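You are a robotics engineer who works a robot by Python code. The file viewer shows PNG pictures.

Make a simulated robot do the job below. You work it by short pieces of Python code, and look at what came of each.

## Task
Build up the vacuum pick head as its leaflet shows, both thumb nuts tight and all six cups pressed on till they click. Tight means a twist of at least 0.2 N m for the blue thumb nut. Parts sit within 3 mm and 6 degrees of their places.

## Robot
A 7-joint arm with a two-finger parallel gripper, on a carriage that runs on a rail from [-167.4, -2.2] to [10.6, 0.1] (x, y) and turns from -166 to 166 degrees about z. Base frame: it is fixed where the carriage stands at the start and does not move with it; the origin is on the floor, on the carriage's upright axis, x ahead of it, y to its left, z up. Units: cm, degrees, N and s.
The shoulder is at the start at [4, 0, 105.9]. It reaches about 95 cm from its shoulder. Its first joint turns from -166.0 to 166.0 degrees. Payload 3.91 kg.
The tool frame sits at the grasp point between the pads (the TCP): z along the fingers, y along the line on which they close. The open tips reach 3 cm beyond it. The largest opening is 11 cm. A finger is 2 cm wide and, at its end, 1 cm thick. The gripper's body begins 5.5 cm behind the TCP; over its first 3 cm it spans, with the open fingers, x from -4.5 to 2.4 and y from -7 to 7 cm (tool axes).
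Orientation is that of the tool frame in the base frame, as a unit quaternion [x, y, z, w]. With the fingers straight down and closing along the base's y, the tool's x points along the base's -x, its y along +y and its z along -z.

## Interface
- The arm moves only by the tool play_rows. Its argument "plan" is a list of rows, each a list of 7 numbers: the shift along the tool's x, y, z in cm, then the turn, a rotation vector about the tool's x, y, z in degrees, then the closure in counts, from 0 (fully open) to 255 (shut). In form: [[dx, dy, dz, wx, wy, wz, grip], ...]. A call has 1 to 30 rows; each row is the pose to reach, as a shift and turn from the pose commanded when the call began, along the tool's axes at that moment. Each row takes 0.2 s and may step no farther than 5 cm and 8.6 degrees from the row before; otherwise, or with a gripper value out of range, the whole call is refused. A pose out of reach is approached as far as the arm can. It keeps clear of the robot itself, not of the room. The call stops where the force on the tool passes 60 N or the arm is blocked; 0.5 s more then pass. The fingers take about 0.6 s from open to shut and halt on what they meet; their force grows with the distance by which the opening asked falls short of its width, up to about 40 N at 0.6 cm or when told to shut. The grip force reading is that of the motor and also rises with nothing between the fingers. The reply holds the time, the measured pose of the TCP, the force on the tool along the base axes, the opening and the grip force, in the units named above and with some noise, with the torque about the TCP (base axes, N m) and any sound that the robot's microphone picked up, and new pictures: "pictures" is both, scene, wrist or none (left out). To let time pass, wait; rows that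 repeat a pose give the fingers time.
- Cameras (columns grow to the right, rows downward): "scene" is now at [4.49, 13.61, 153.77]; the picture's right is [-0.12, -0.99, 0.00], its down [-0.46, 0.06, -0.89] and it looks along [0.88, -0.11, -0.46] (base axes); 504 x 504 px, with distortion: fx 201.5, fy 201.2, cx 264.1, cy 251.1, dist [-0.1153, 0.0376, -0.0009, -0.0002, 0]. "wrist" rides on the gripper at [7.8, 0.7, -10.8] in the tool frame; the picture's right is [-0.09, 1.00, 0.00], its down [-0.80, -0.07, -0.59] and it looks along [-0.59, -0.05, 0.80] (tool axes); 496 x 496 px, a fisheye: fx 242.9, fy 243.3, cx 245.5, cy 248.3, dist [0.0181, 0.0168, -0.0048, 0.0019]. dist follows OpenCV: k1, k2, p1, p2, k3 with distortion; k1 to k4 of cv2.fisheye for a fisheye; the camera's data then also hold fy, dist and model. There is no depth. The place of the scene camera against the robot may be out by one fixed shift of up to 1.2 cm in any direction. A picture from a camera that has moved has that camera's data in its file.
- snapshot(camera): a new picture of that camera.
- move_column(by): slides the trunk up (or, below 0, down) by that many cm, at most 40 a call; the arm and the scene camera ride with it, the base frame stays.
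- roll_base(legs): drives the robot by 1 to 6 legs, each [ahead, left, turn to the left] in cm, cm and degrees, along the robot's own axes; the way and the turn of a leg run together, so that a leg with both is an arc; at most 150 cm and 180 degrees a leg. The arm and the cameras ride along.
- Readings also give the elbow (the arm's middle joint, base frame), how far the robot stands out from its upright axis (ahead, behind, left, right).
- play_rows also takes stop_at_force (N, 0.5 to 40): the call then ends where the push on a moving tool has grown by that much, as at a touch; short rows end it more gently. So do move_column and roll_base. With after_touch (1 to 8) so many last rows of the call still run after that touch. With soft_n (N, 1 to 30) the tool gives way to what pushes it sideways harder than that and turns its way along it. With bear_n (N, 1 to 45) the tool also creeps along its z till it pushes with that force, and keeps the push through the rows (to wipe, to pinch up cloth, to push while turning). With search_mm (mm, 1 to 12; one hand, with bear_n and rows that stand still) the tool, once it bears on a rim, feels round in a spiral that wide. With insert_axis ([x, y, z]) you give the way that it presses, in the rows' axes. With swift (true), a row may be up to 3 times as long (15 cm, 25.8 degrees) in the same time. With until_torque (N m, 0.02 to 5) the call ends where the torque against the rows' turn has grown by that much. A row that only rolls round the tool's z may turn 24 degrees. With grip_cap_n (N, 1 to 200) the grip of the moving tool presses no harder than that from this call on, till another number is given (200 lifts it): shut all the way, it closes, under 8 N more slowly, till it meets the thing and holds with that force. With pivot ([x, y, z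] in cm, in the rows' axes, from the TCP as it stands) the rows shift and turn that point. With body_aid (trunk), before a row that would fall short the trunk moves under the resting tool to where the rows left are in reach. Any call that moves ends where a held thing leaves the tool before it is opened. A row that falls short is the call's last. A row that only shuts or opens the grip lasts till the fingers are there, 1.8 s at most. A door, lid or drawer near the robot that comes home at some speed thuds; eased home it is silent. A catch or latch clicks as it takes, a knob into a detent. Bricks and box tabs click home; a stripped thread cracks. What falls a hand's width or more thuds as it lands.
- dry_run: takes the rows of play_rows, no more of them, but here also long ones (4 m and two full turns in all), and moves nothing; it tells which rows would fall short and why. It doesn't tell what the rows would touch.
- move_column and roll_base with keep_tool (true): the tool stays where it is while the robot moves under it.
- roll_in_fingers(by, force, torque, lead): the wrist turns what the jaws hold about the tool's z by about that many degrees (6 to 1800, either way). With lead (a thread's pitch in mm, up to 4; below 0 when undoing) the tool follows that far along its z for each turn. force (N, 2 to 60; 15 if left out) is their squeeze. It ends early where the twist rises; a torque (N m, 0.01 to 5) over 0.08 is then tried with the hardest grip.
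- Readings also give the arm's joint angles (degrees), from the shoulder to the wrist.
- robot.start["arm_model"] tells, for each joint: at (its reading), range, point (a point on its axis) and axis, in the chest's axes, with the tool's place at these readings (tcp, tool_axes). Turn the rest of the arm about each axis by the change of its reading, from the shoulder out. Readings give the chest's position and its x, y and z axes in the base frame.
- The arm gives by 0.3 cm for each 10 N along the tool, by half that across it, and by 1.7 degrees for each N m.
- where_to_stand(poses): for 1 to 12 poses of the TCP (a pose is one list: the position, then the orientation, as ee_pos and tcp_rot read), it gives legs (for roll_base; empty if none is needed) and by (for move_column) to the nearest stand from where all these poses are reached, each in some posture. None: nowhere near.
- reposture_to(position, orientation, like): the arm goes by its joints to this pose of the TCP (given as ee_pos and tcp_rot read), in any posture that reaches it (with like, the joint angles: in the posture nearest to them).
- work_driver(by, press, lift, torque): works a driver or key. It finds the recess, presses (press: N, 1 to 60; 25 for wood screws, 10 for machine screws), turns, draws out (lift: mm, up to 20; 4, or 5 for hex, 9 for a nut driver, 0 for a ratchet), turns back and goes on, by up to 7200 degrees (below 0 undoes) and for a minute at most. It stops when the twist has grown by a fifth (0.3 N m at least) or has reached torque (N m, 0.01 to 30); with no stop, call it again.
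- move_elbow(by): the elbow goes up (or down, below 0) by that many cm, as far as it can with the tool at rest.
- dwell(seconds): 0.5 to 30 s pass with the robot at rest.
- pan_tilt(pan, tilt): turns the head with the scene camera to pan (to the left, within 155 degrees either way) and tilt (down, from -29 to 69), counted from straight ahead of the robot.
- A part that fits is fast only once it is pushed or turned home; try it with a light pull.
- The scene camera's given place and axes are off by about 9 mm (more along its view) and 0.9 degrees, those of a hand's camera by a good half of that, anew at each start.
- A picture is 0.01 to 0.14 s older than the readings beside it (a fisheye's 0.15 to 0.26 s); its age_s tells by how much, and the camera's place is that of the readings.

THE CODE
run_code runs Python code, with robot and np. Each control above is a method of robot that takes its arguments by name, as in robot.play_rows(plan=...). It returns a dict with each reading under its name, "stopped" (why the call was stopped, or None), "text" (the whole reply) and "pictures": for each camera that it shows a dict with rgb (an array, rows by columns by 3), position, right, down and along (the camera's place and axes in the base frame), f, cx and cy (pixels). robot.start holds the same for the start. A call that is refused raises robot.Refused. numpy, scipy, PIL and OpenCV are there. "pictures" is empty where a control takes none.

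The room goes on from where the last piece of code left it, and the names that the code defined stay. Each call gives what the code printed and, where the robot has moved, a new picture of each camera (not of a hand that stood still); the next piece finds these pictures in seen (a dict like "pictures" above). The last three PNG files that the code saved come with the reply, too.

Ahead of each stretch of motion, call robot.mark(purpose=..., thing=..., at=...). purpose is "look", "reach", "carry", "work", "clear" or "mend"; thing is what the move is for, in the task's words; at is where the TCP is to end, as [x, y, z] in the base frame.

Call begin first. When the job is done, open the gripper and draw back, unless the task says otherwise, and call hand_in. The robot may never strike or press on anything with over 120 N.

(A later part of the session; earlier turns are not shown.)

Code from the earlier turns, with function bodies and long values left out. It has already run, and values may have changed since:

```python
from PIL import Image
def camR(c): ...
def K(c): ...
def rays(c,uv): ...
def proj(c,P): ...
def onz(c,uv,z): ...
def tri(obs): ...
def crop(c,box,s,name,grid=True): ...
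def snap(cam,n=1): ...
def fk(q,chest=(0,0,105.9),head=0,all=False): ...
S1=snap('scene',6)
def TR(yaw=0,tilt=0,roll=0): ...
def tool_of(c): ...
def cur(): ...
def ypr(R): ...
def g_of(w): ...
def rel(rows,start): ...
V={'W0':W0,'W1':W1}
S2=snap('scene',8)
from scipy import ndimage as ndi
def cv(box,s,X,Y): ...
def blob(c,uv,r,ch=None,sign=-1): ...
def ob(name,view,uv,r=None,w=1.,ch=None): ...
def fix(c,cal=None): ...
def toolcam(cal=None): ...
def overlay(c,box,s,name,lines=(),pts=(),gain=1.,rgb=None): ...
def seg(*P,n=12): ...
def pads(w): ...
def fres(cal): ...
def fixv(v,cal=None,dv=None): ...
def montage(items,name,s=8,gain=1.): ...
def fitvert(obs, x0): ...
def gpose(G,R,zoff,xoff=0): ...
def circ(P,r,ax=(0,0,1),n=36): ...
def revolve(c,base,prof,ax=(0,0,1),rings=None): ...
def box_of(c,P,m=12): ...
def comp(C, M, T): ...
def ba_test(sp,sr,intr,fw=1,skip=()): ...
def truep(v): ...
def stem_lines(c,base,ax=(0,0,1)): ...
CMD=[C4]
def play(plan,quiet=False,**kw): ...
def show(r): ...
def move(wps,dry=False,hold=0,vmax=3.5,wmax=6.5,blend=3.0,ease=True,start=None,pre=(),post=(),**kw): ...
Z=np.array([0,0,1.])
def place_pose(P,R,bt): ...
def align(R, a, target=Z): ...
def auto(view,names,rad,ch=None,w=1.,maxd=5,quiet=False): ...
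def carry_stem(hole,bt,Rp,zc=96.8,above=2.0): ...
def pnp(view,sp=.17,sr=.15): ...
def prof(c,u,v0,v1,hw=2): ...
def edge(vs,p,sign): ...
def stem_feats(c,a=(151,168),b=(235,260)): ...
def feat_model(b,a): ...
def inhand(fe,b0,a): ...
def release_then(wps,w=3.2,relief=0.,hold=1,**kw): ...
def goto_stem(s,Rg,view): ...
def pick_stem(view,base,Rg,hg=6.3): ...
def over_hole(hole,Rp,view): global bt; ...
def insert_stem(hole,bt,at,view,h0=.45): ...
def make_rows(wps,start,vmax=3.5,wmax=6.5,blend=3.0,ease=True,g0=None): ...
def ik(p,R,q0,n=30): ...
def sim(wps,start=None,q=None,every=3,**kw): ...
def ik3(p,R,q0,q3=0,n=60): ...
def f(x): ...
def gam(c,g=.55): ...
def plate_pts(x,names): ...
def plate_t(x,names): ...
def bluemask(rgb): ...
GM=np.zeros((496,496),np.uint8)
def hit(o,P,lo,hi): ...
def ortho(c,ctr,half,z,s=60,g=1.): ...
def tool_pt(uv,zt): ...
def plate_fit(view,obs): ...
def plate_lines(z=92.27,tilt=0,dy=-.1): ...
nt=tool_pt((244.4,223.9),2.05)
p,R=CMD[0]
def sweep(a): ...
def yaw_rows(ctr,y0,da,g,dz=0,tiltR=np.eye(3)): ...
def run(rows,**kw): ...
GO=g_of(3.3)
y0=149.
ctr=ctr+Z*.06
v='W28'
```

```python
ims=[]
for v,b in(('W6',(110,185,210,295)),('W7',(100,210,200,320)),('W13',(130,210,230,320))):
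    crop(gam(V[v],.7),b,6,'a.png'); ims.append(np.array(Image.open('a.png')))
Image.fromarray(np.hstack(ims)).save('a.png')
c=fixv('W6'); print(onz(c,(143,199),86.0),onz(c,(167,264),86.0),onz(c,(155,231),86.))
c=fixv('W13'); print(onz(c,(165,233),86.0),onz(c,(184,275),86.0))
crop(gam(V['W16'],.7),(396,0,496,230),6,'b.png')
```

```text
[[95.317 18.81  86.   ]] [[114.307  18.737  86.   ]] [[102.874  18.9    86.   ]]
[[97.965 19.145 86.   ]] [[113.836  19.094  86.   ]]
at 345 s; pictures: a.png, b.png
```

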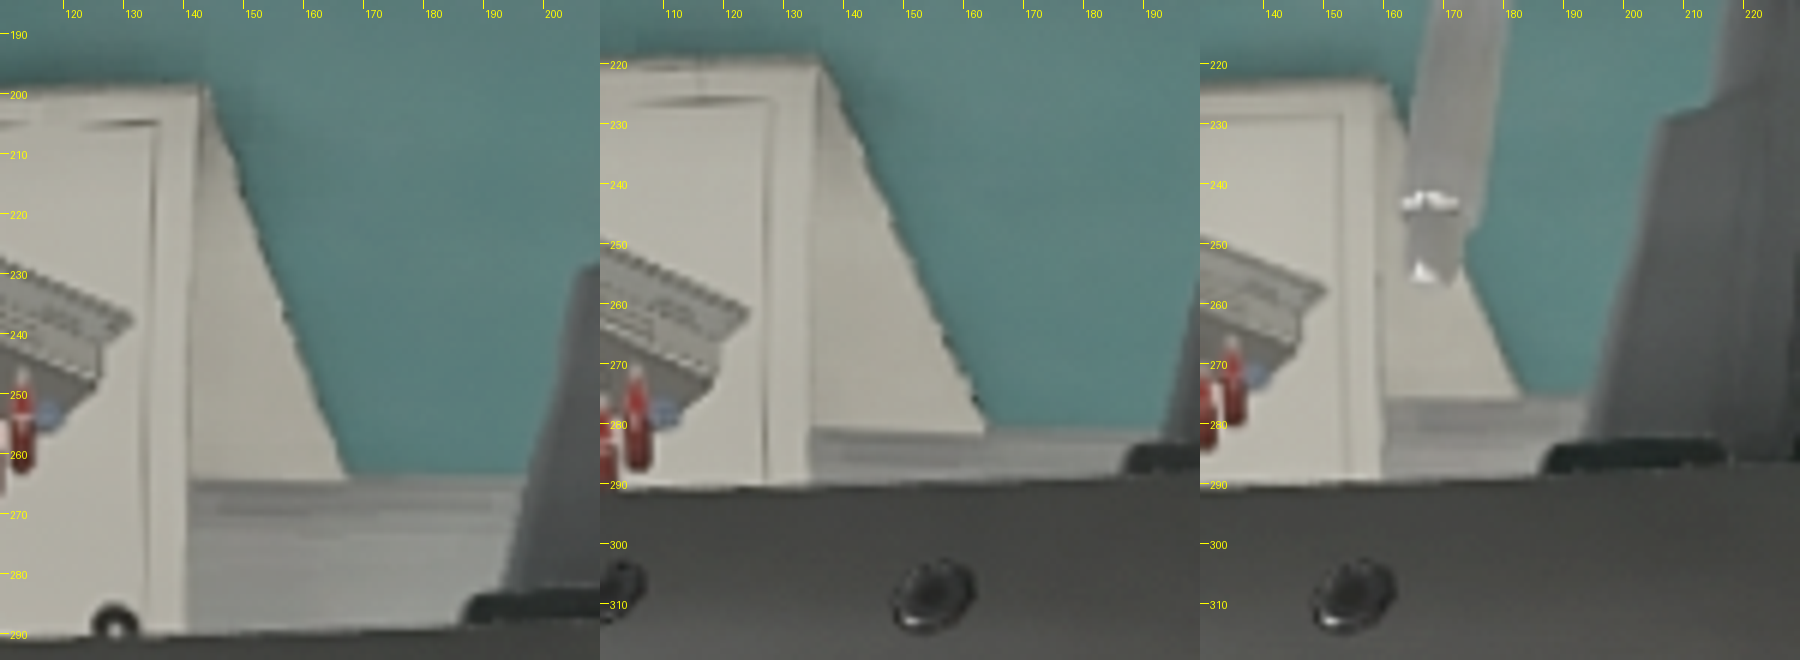

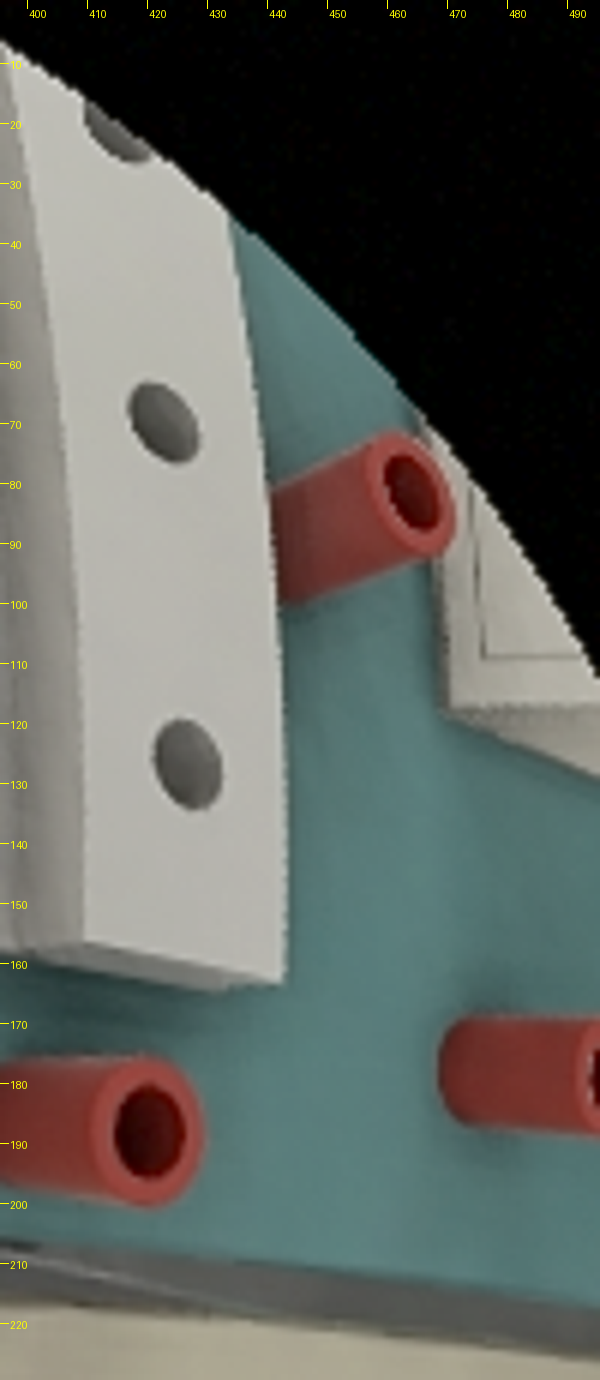

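```python
crop(gam(V['W17bi'],.5),(70,40,470,150),4,'a.png')
crop(gam(V['W0'],.6),(0,0,496,250),3,'b.png')
crop(gam(V['W16g'],.6),(0,40,200,360),4,'c.png')
c=fixv('W17bi'); print(c['position'],[onz(c,q,86.4)[0] for q in[(240,107),(300,108),(350,114),(163,90),(210,89),(400,112)]])
```

```text
[63.858 16.321 94.926] [array([81.774, 20.128, 86.4  ]), array([81.488, 25.091, 86.4  ]), array([81.497, 30.12 , 86.4  ]), array([78.52 , 14.582, 86.4  ]), array([78.807, 17.616, 86.4  ]), array([79.07 , 34.198, 86.4  ])]
at 345 s; pictures: a.png, b.png, c.png
```

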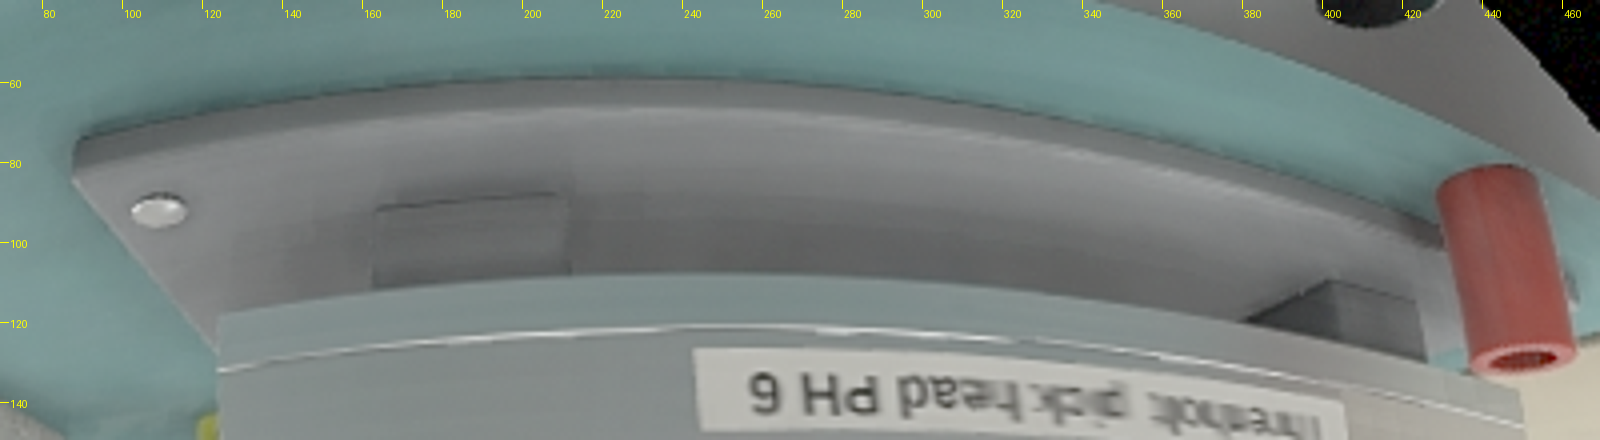

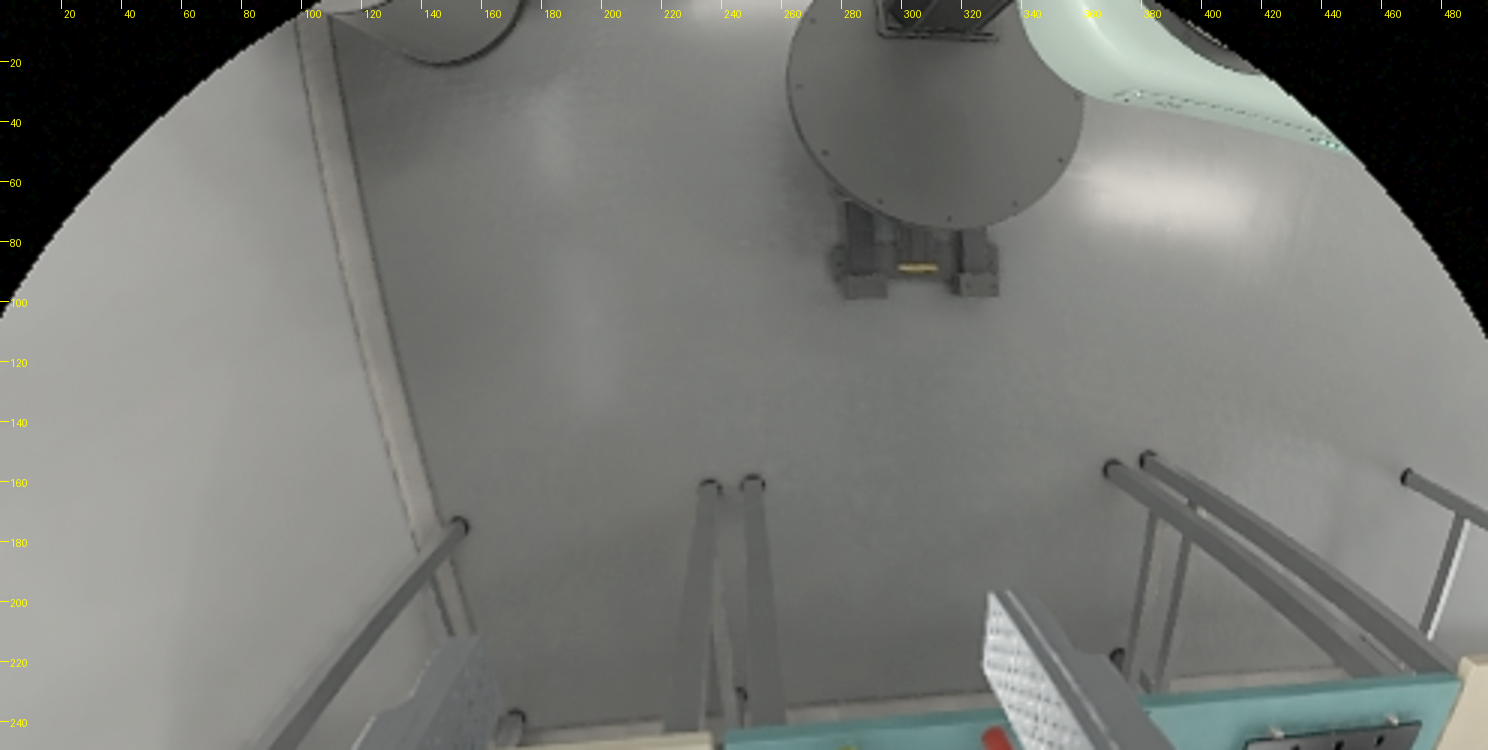

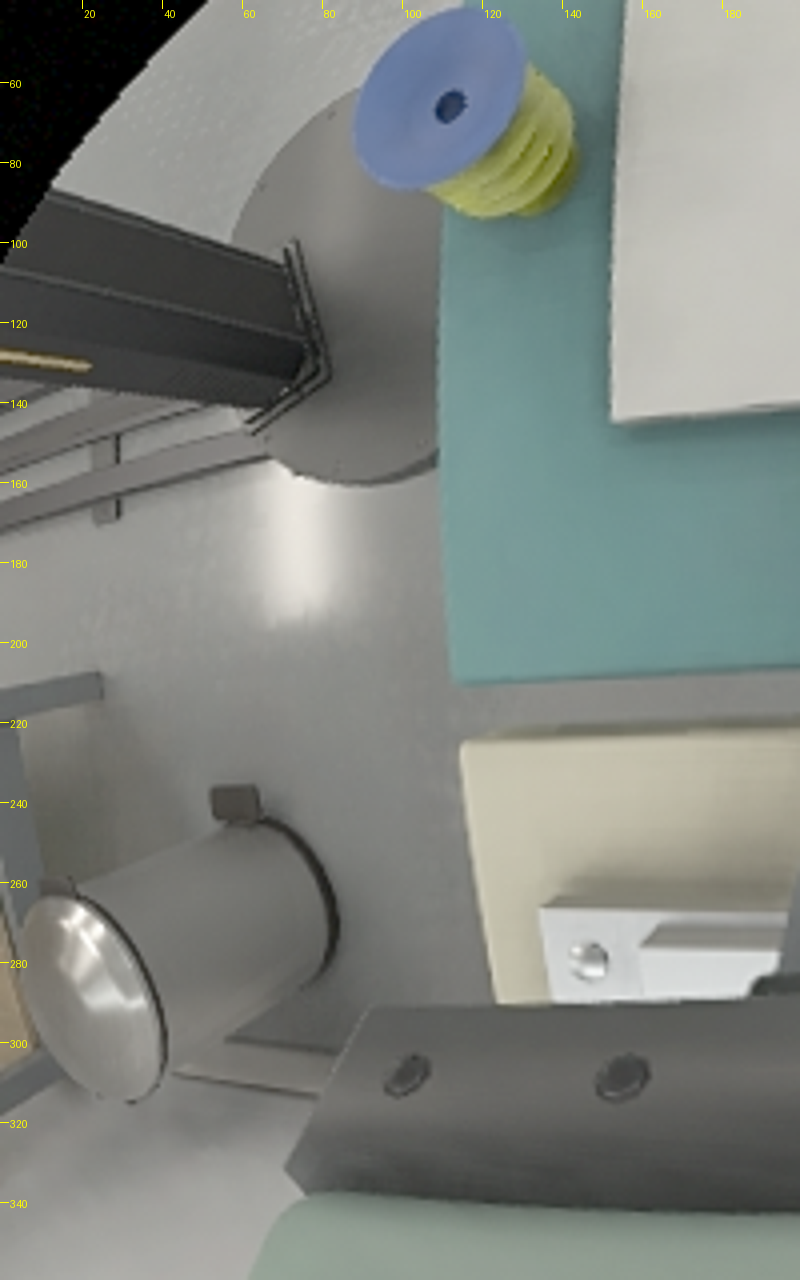

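```python
robot.mark(purpose='look',thing='second blue thumb nut',at=list(CMD[0][0]))
r=robot.pan_tilt(pan=-105,tilt=38); SA_=snap('scene',8); crop(gam(SA_,.8),(0,0,504,504),3,'a.png')
r=robot.pan_tilt(pan=110,tilt=38); SB_=snap('scene',8); crop(gam(SB_,.8),(0,0,504,504),3,'b.png')
```

```text
at 351 s; pictures: scene, wrist, a.png, b.png
```

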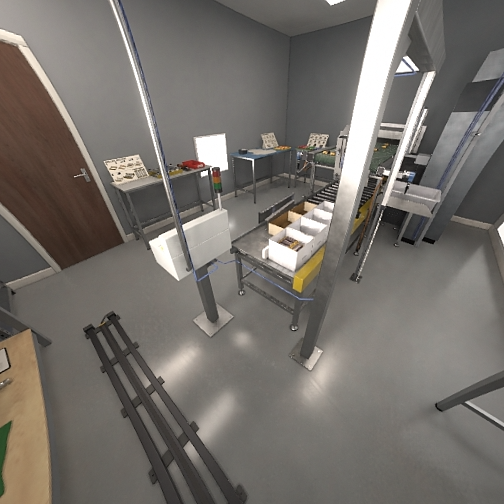

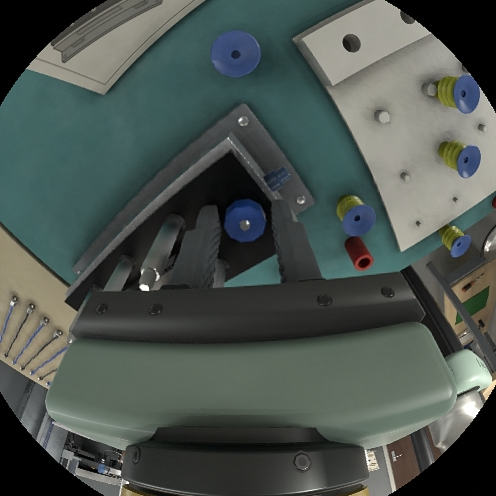

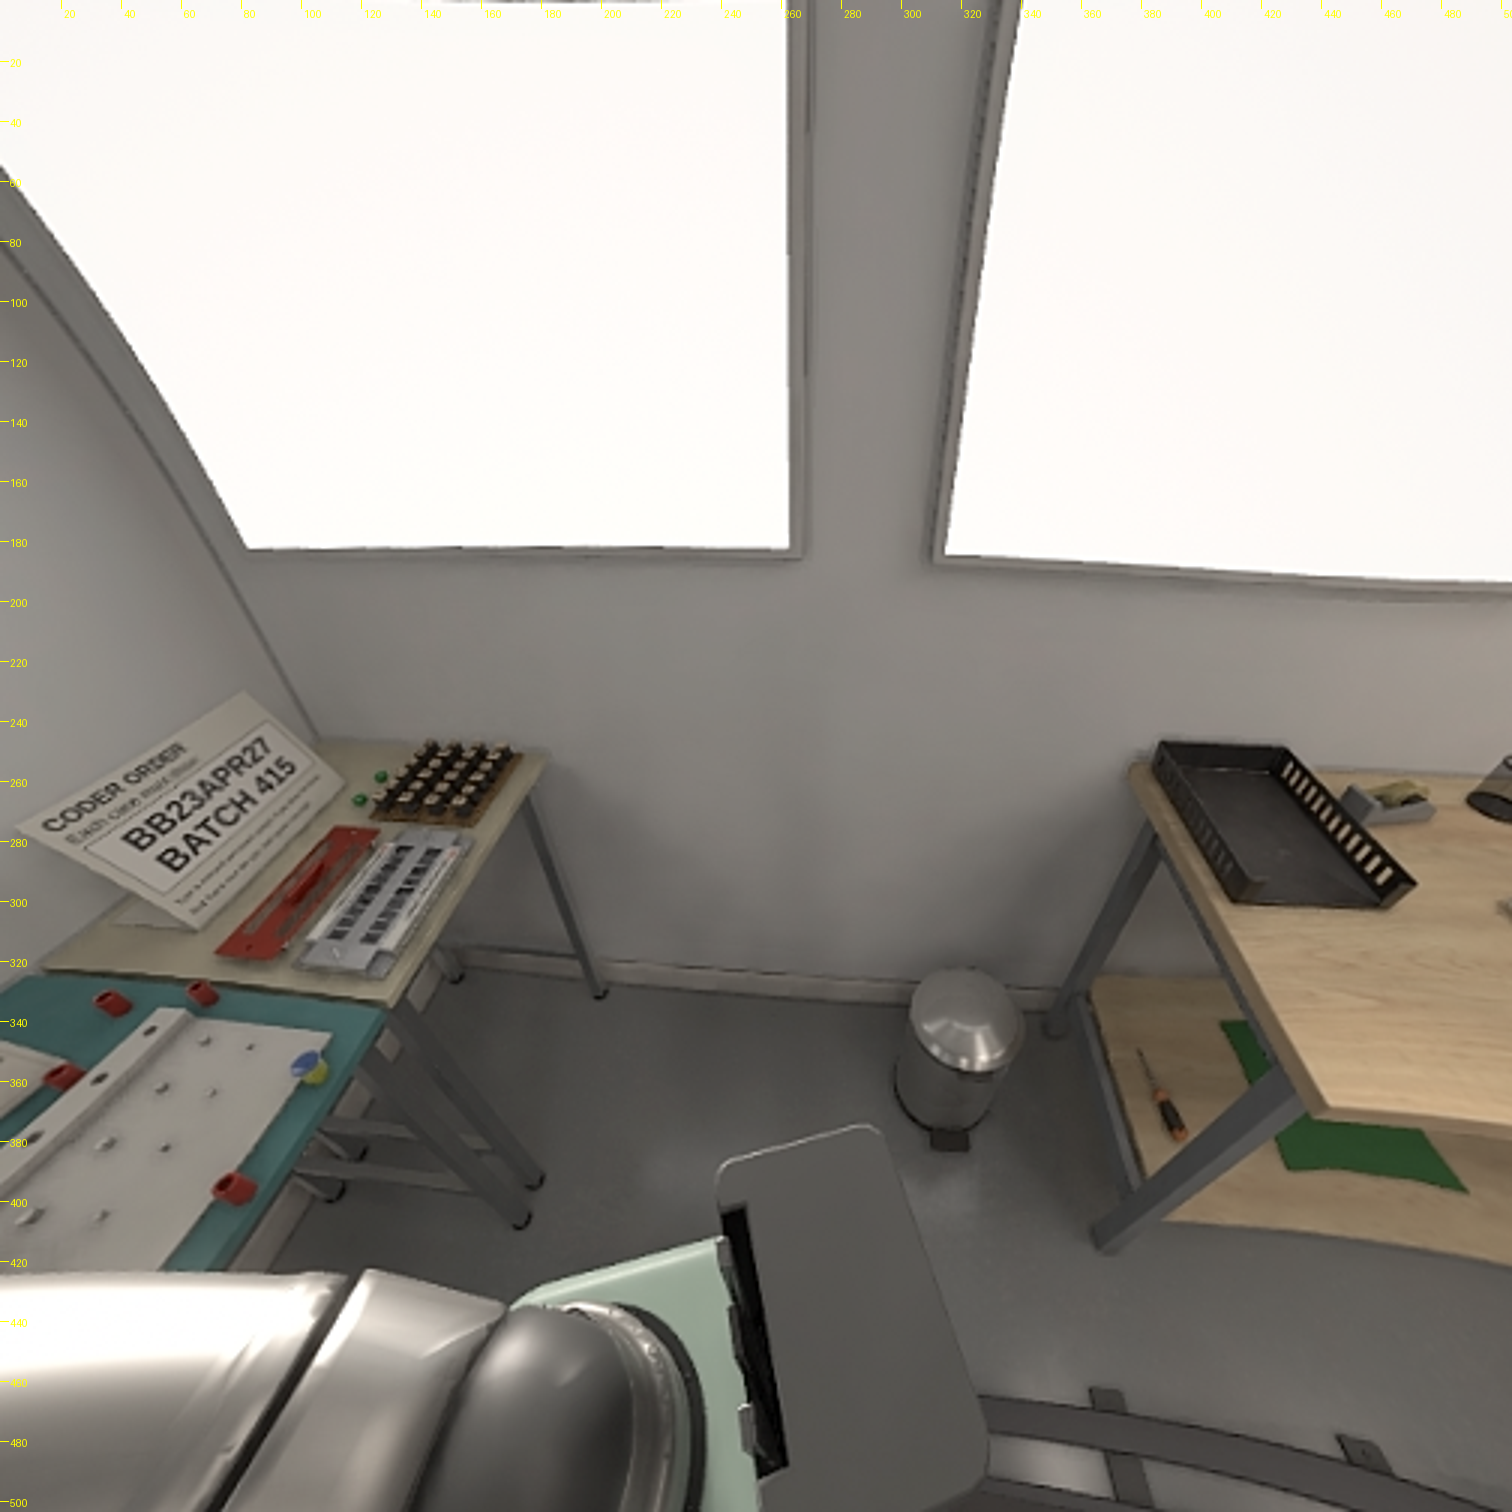

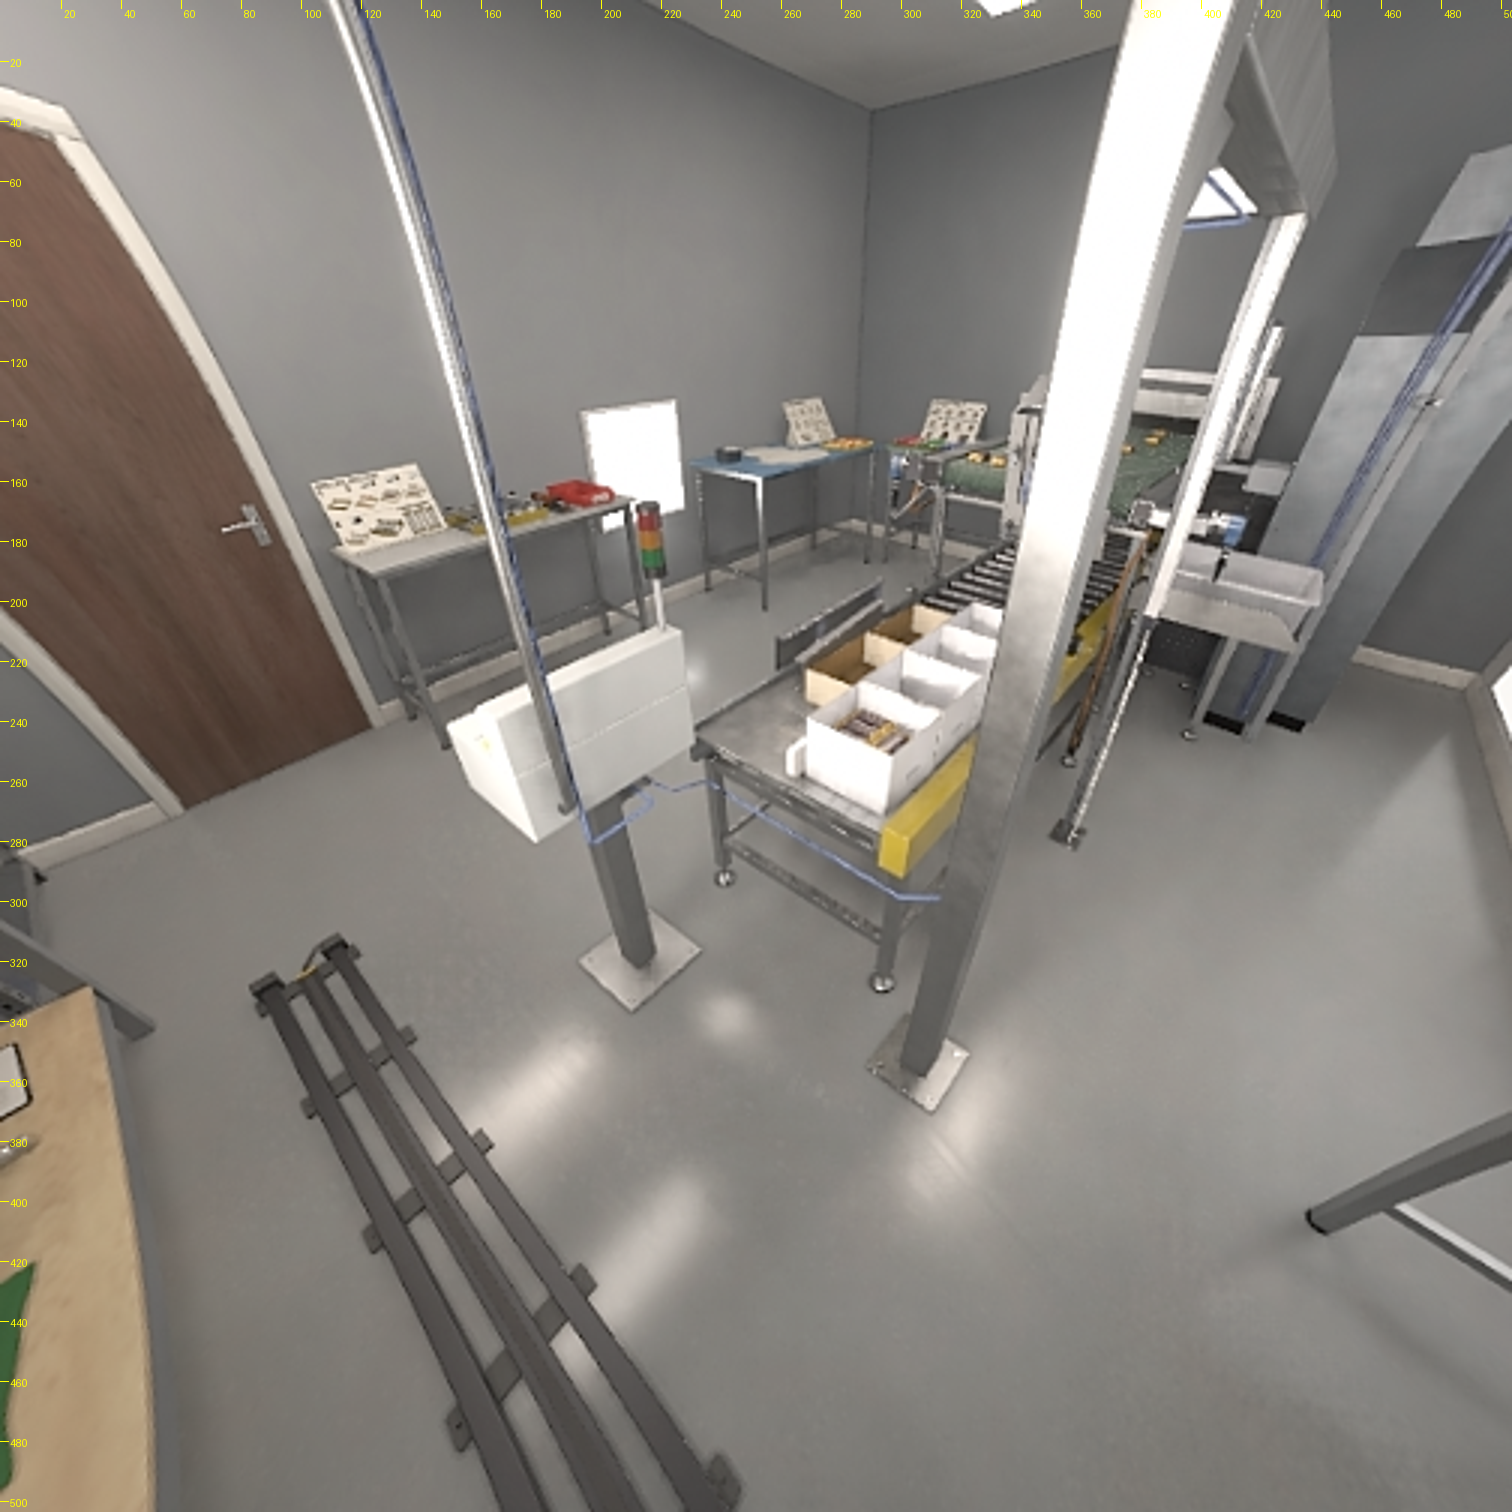

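```python
r=robot.pan_tilt(pan=-155,tilt=33); SC_=snap('scene',10); crop(gam(SC_,.8),(0,0,504,504),3,'a.png')
m=bluemask(SC_['rgb']); lab,n=ndi.label(m); print([(np.round(ndi.center_of_mass(lab==i))[::-1].tolist(),int((lab==i).sum())) for i in range(1,n+1)])
```

```text
[([359.0, 217.0], 4), ([364.0, 218.0], 4)]
at 355 s; pictures: scene, wrist, a.png
```

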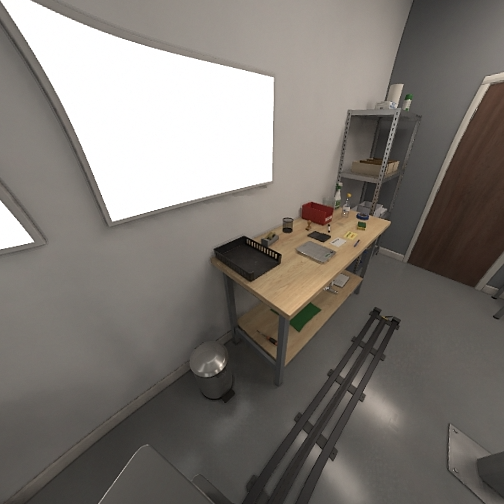

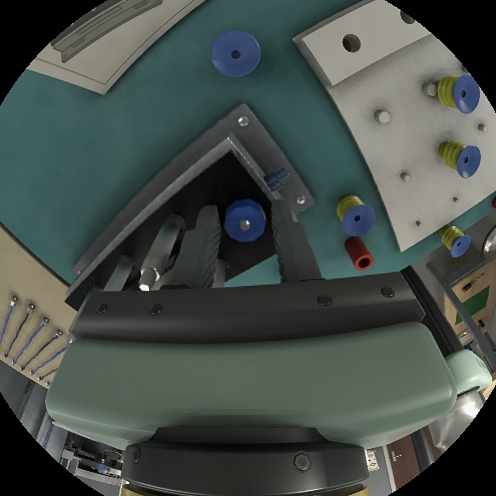

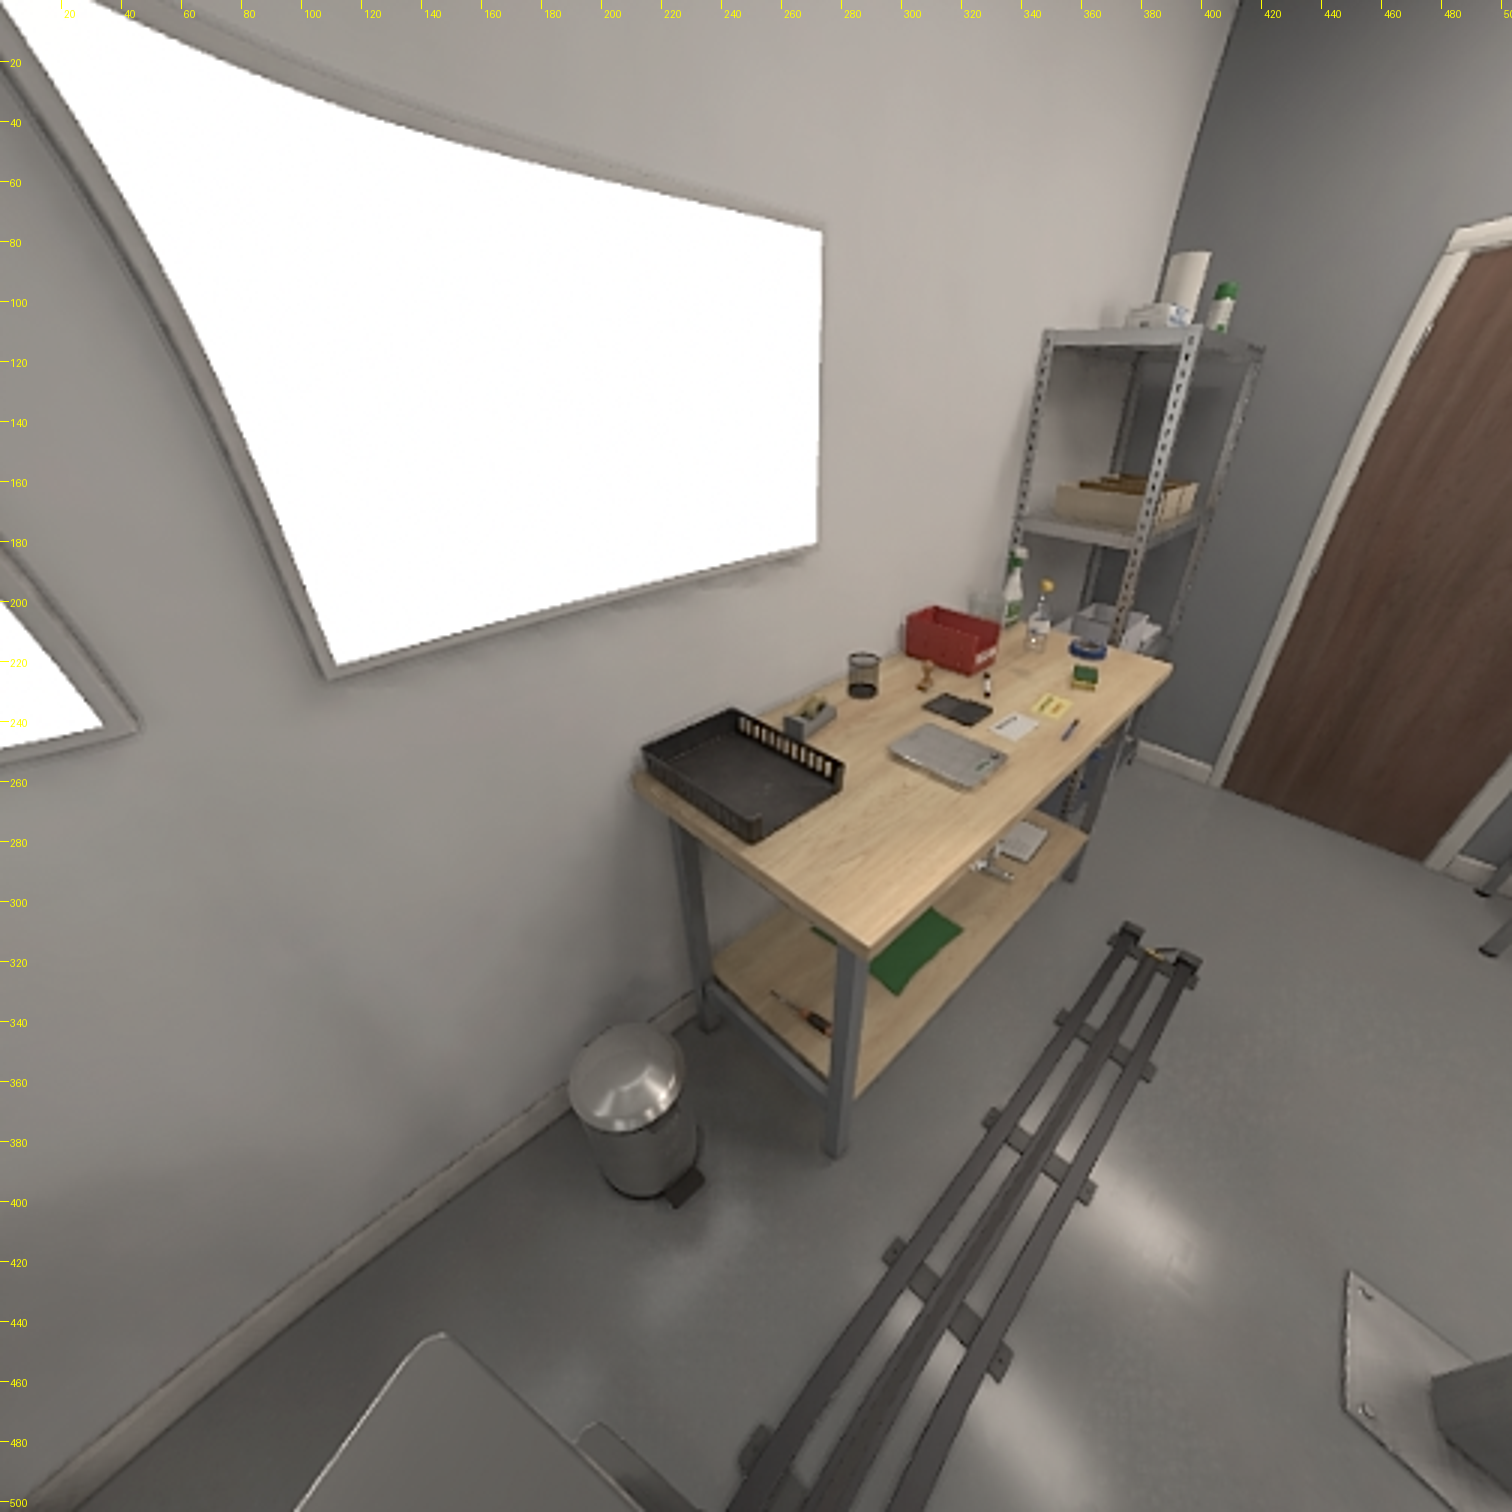

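```python
crop(gam(SC_,.8),(205,175,400,325),8,'a.png')
print([onz(SC_,q,88)[0] for q in[(289,315),(390,222),(211,259),(362,216)]])
```

```text
[array([-57.976, -30.228,  88.   ]), array([-202.523,  -30.042,   88.   ]), array([-56.95, -92.81,  88.  ]), array([-196.229,  -54.122,   88.   ])]
at 355 s; pictures: a.png
```

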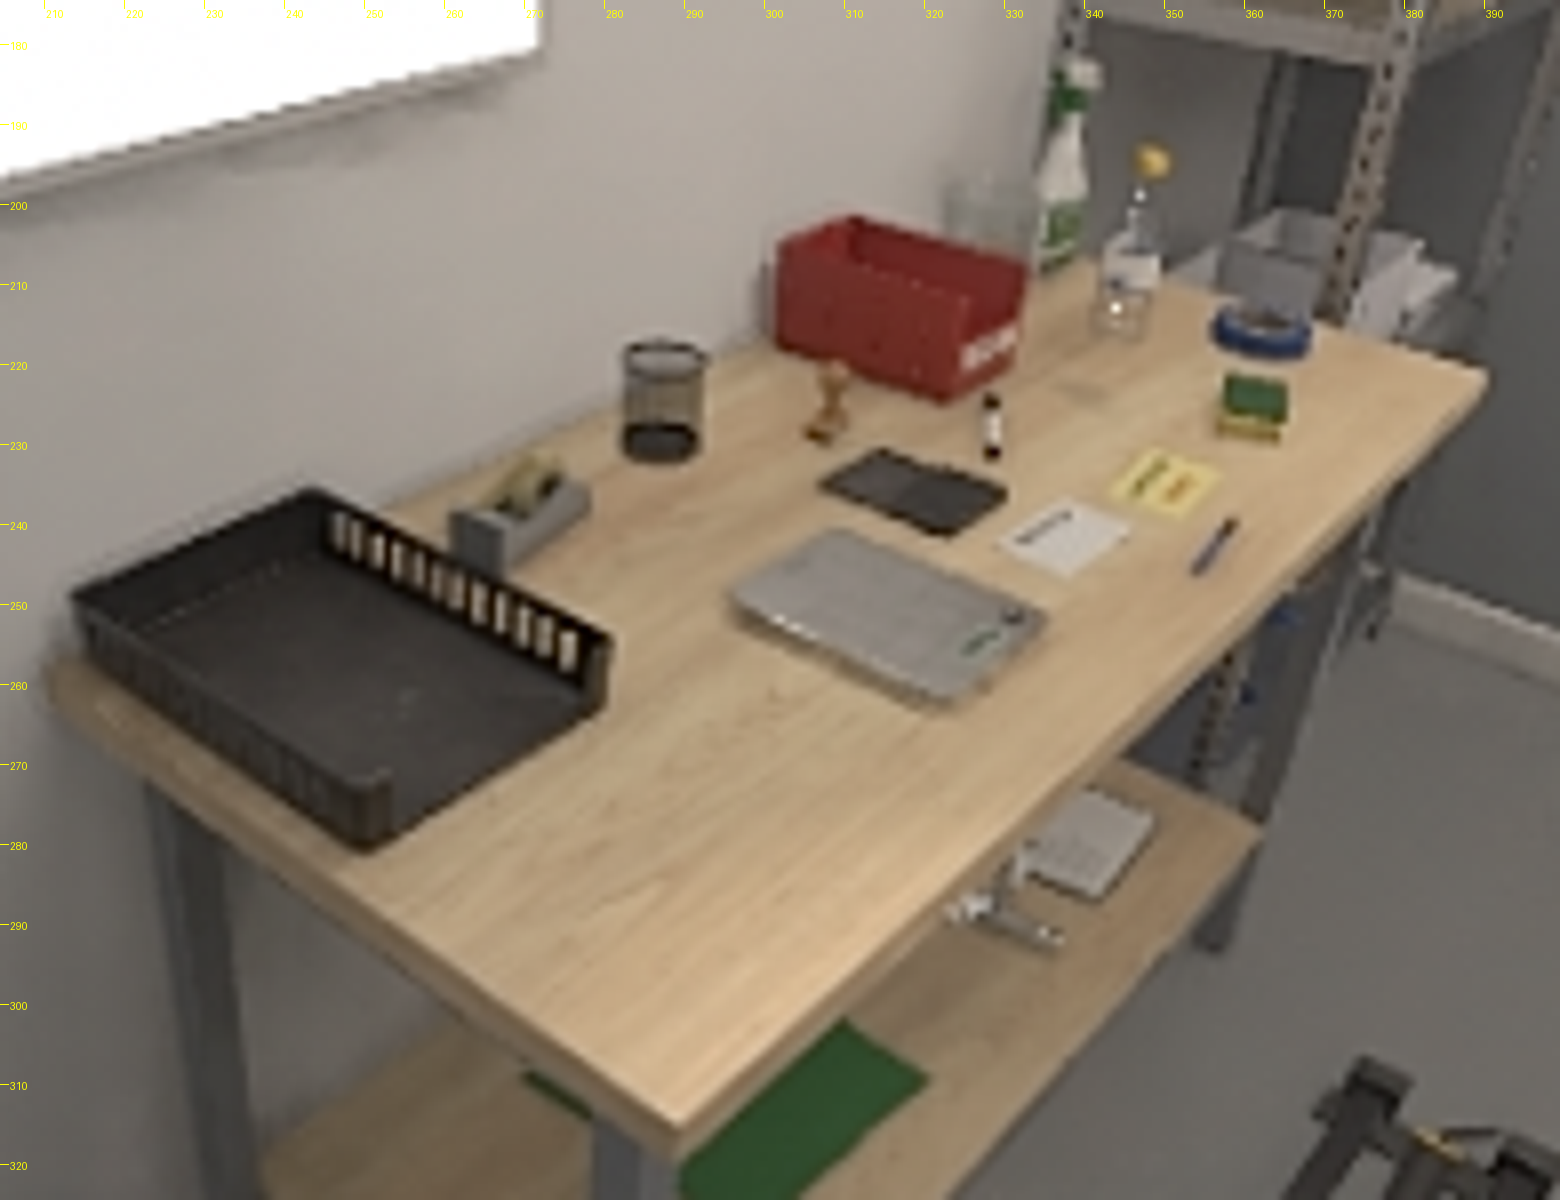

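```python
r=robot.pan_tilt(pan=-25,tilt=55); SD_=snap('scene',12); crop(gam(SD_,.7),(0,0,504,504),3,'a.png')
def specks(c,name):
    a=c['rgb'].astype(float); bl=(a[...,2]-(a[...,0]+a[...,1])/2)/(a.mean(2)+15); s=ndi.gaussian_filter(bl,.8)-ndi.median_filter(bl,11)
    pk=(s==ndi.maximum_filter(s,7))&(s>.07)&(bl>.06); out=[]
    for v,u in zip(*np.nonzero(pk)):
        d=rays(c,(u,v))[0]
        if d[2]>-.15: continue
        T=onz(c,(u,v),86.5)[0]
        if 59<T[0]<135 and -100<T[1]<125: continue
        if c['model']=='fisheye' and GM[v,u]: continue
        out.append(((int(u),int(v)),round(s[v,u],2),np.round(onz(c,(u,v),1)[0][:2]).tolist()))
    print(name,out[:14])
for n in('S0','S1','S2','S4','SA_','SB_','SC_','SD_'): specks(globals()[n],n)
for v in('W0','W1','W1b','W12','W14','W16','W16g','W18','W18g'): specks(fixv(v),v)
```

```text
S0 [((59, 214), np.float64(0.23), [598.0, 540.0]), ((65, 220), np.float64(0.25), [534.0, 476.0]), ((69, 226), np.float64(0.24), [481.0, 427.0]), ((73, 232), np.float64(0.25), [437.0, 386.0]), ((301, 239), np.float64(0.5), [335.0, -96.0]), ((100, 249), np.float64(0.11), [338.0, 268.0]), ((109, 249), np.float64(0.14), [336.0, 250.0]), ((109, 253), np.float64(0.12), [320.0, 241.0]), ((354, 331), np.float64(0.11), [121.0, -87.0]), ((310, 337), np.float64(0.09), [121.0, -43.0]), ((172, 350), np.float64(0.1), [121.0, 80.0])]
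S1 [((154, 201), np.float64(0.25), [569.0, 524.0]), ((154, 207), np.float64(0.18), [501.0, 467.0]), ((155, 213), np.float64(0.14), [448.0, 419.0]), ((156, 218), np.float64(0.24), [410.0, 385.0]), ((176, 236), np.float64(0.12), [319.0, 263.0]), ((183, 236), np.float64(0.13), [322.0, 249.0]), ((183, 240), np.float64(0.13), [306.0, 238.0]), ((376, 255), np.float64(0.58), [323.0, -101.0]), ((221, 345), np.float64(0.11), [113.0, 77.0]), ((365, 371), np.float64(0.09), [114.0, -43.0]), ((430, 381), np.float64(0.1), [115.0, -91.0])]
S2 [((156, 215), np.float64(0.21), [454.0, 424.0]), ((157, 220), np.float64(0.19), [417.0, 390.0]), ((158, 225), np.float64(0.22), [385.0, 361.0]), ((159, 230), np.float64(0.16), [357.0, 336.0]), ((185, 248), np.float64(0.15), [290.0, 225.0]), ((180, 251), np.float64(0.15), [278.0, 228.0]), ((223, 357), np.float64(0.1), [107.0, 74.0]), ((353, 382), np.float64(0.09), [108.0, -35.0]), ((421, 392), np.float64(0.15), [110.0, -86.0])]
S4 [((156, 215), np.float64(0.21), [454.0, 423.0]), ((156, 220), np.float64(0.18), [417.0, 393.0]), ((158, 225), np.float64(0.22), [385.0, 361.0]), ((160, 230), np.float64(0.16), [358.0, 334.0]), ((185, 250), np.float64(0.14), [283.0, 221.0]), ((180, 251), np.float64(0.14), [278.0, 228.0]), ((372, 269), np.float64(0.56), [290.0, -89.0]), ((223, 357), np.float64(0.11), [107.0, 74.0]), ((331, 379), np.float64(0.11), [107.0, -18.0]), ((421, 394), np.float64(0.12), [108.0, -85.0])]
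SA_ [((127, 338), np.float64(0.11), [125.0, -70.0])]
SB_ [((316, 148), np.float64(0.15), [-421.0, 854.0]), ((292, 149), np.float64(0.07), [-481.0, 762.0]), ((278, 152), np.float64(0.14), [-487.0, 676.0]), ((235, 154), np.float64(0.14), [-587.0, 550.0]), ((163, 155), np.float64(0.16), [-814.0, 387.0]), ((249, 155), np.float64(0.15), [-535.0, 569.0]), ((257, 157), np.float64(0.19), [-492.0, 563.0]), ((298, 157), np.float64(0.21), [-386.0, 656.0]), ((451, 162), np.float64(0.08), [49.0, 1029.0]), ((341, 164), np.float64(0.08), [-238.0, 673.0]), ((166, 167), np.float64(0.17), [-635.0, 306.0]), ((446, 171), np.float64(0.09), [39.0, 858.0]), ((443, 179), np.float64(0.1), [35.0, 747.0]), ((169, 180), np.float64(0.16), [-509.0, 247.0])]
SC_ [((358, 216), np.float64(0.45), [-414.0, -130.0]), ((366, 218), np.float64(0.44), [-417.0, -114.0]), ((365, 252), np.float64(0.22), [-287.0, -64.0]), ((361, 262), np.float64(0.14), [-257.0, -58.0])]
SD_ [((12, 110), np.float64(0.49), [524.0, 497.0]), ((21, 120), np.float64(0.44), [476.0, 455.0]), ((29, 121), np.float64(0.41), [473.0, 440.0]), ((39, 130), np.float64(0.42), [433.0, 401.0]), ((46, 139), np.float64(0.41), [395.0, 369.0]), ((309, 145), np.float64(0.55), [315.0, -88.0]), ((97, 158), np.float64(0.11), [318.0, 248.0]), ((88, 161), np.float64(0.13), [311.0, 259.0]), ((99, 165), np.float64(0.12), [297.0, 236.0]), ((350, 246), np.float64(0.1), [115.0, -83.0]), ((335, 247), np.float64(0.09), [115.0, -68.0]), ((275, 252), np.float64(0.12), [115.0, -9.0]), ((181, 259), np.float64(0.12), [114.0, 80.0])]
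W0 [((381, 233), np.float64(0.09), [119.0, 58.0]), ((333, 238), np.float64(0.12), [121.0, 21.0]), ((243, 245), np.float64(0.08), [121.0, -41.0])]
W1 [((462, 359), np.float64(0.09), [295.0, 487.0]), ((448, 364), np.float64(0.09), [309.0, 450.0]), ((453, 372), np.float64(0.13), [353.0, 533.0]), ((456, 380), np.float64(0.15), [409.0, 631.0])]
W1b [((455, 345), np.float64(0.09), [256.0, 407.0]), ((440, 348), np.float64(0.1), [263.0, 366.0]), ((450, 355), np.float64(0.1), [290.0, 436.0]), ((446, 356), np.float64(0.13), [292.0, 424.0]), ((449, 363), np.float64(0.16), [323.0, 477.0])]
W12 []
W14 []
W16 [((121, 83), np.float64(0.07), [6.0, 20.0]), ((121, 92), np.float64(0.1), [7.0, 15.0])]
W16g [((93, 56), np.float64(0.09), [-9.0, 39.0]), ((92, 83), np.float64(0.11), [-7.0, 23.0])]
W18 []
W18g []
at 358 s; pictures: scene, wrist, a.png
```

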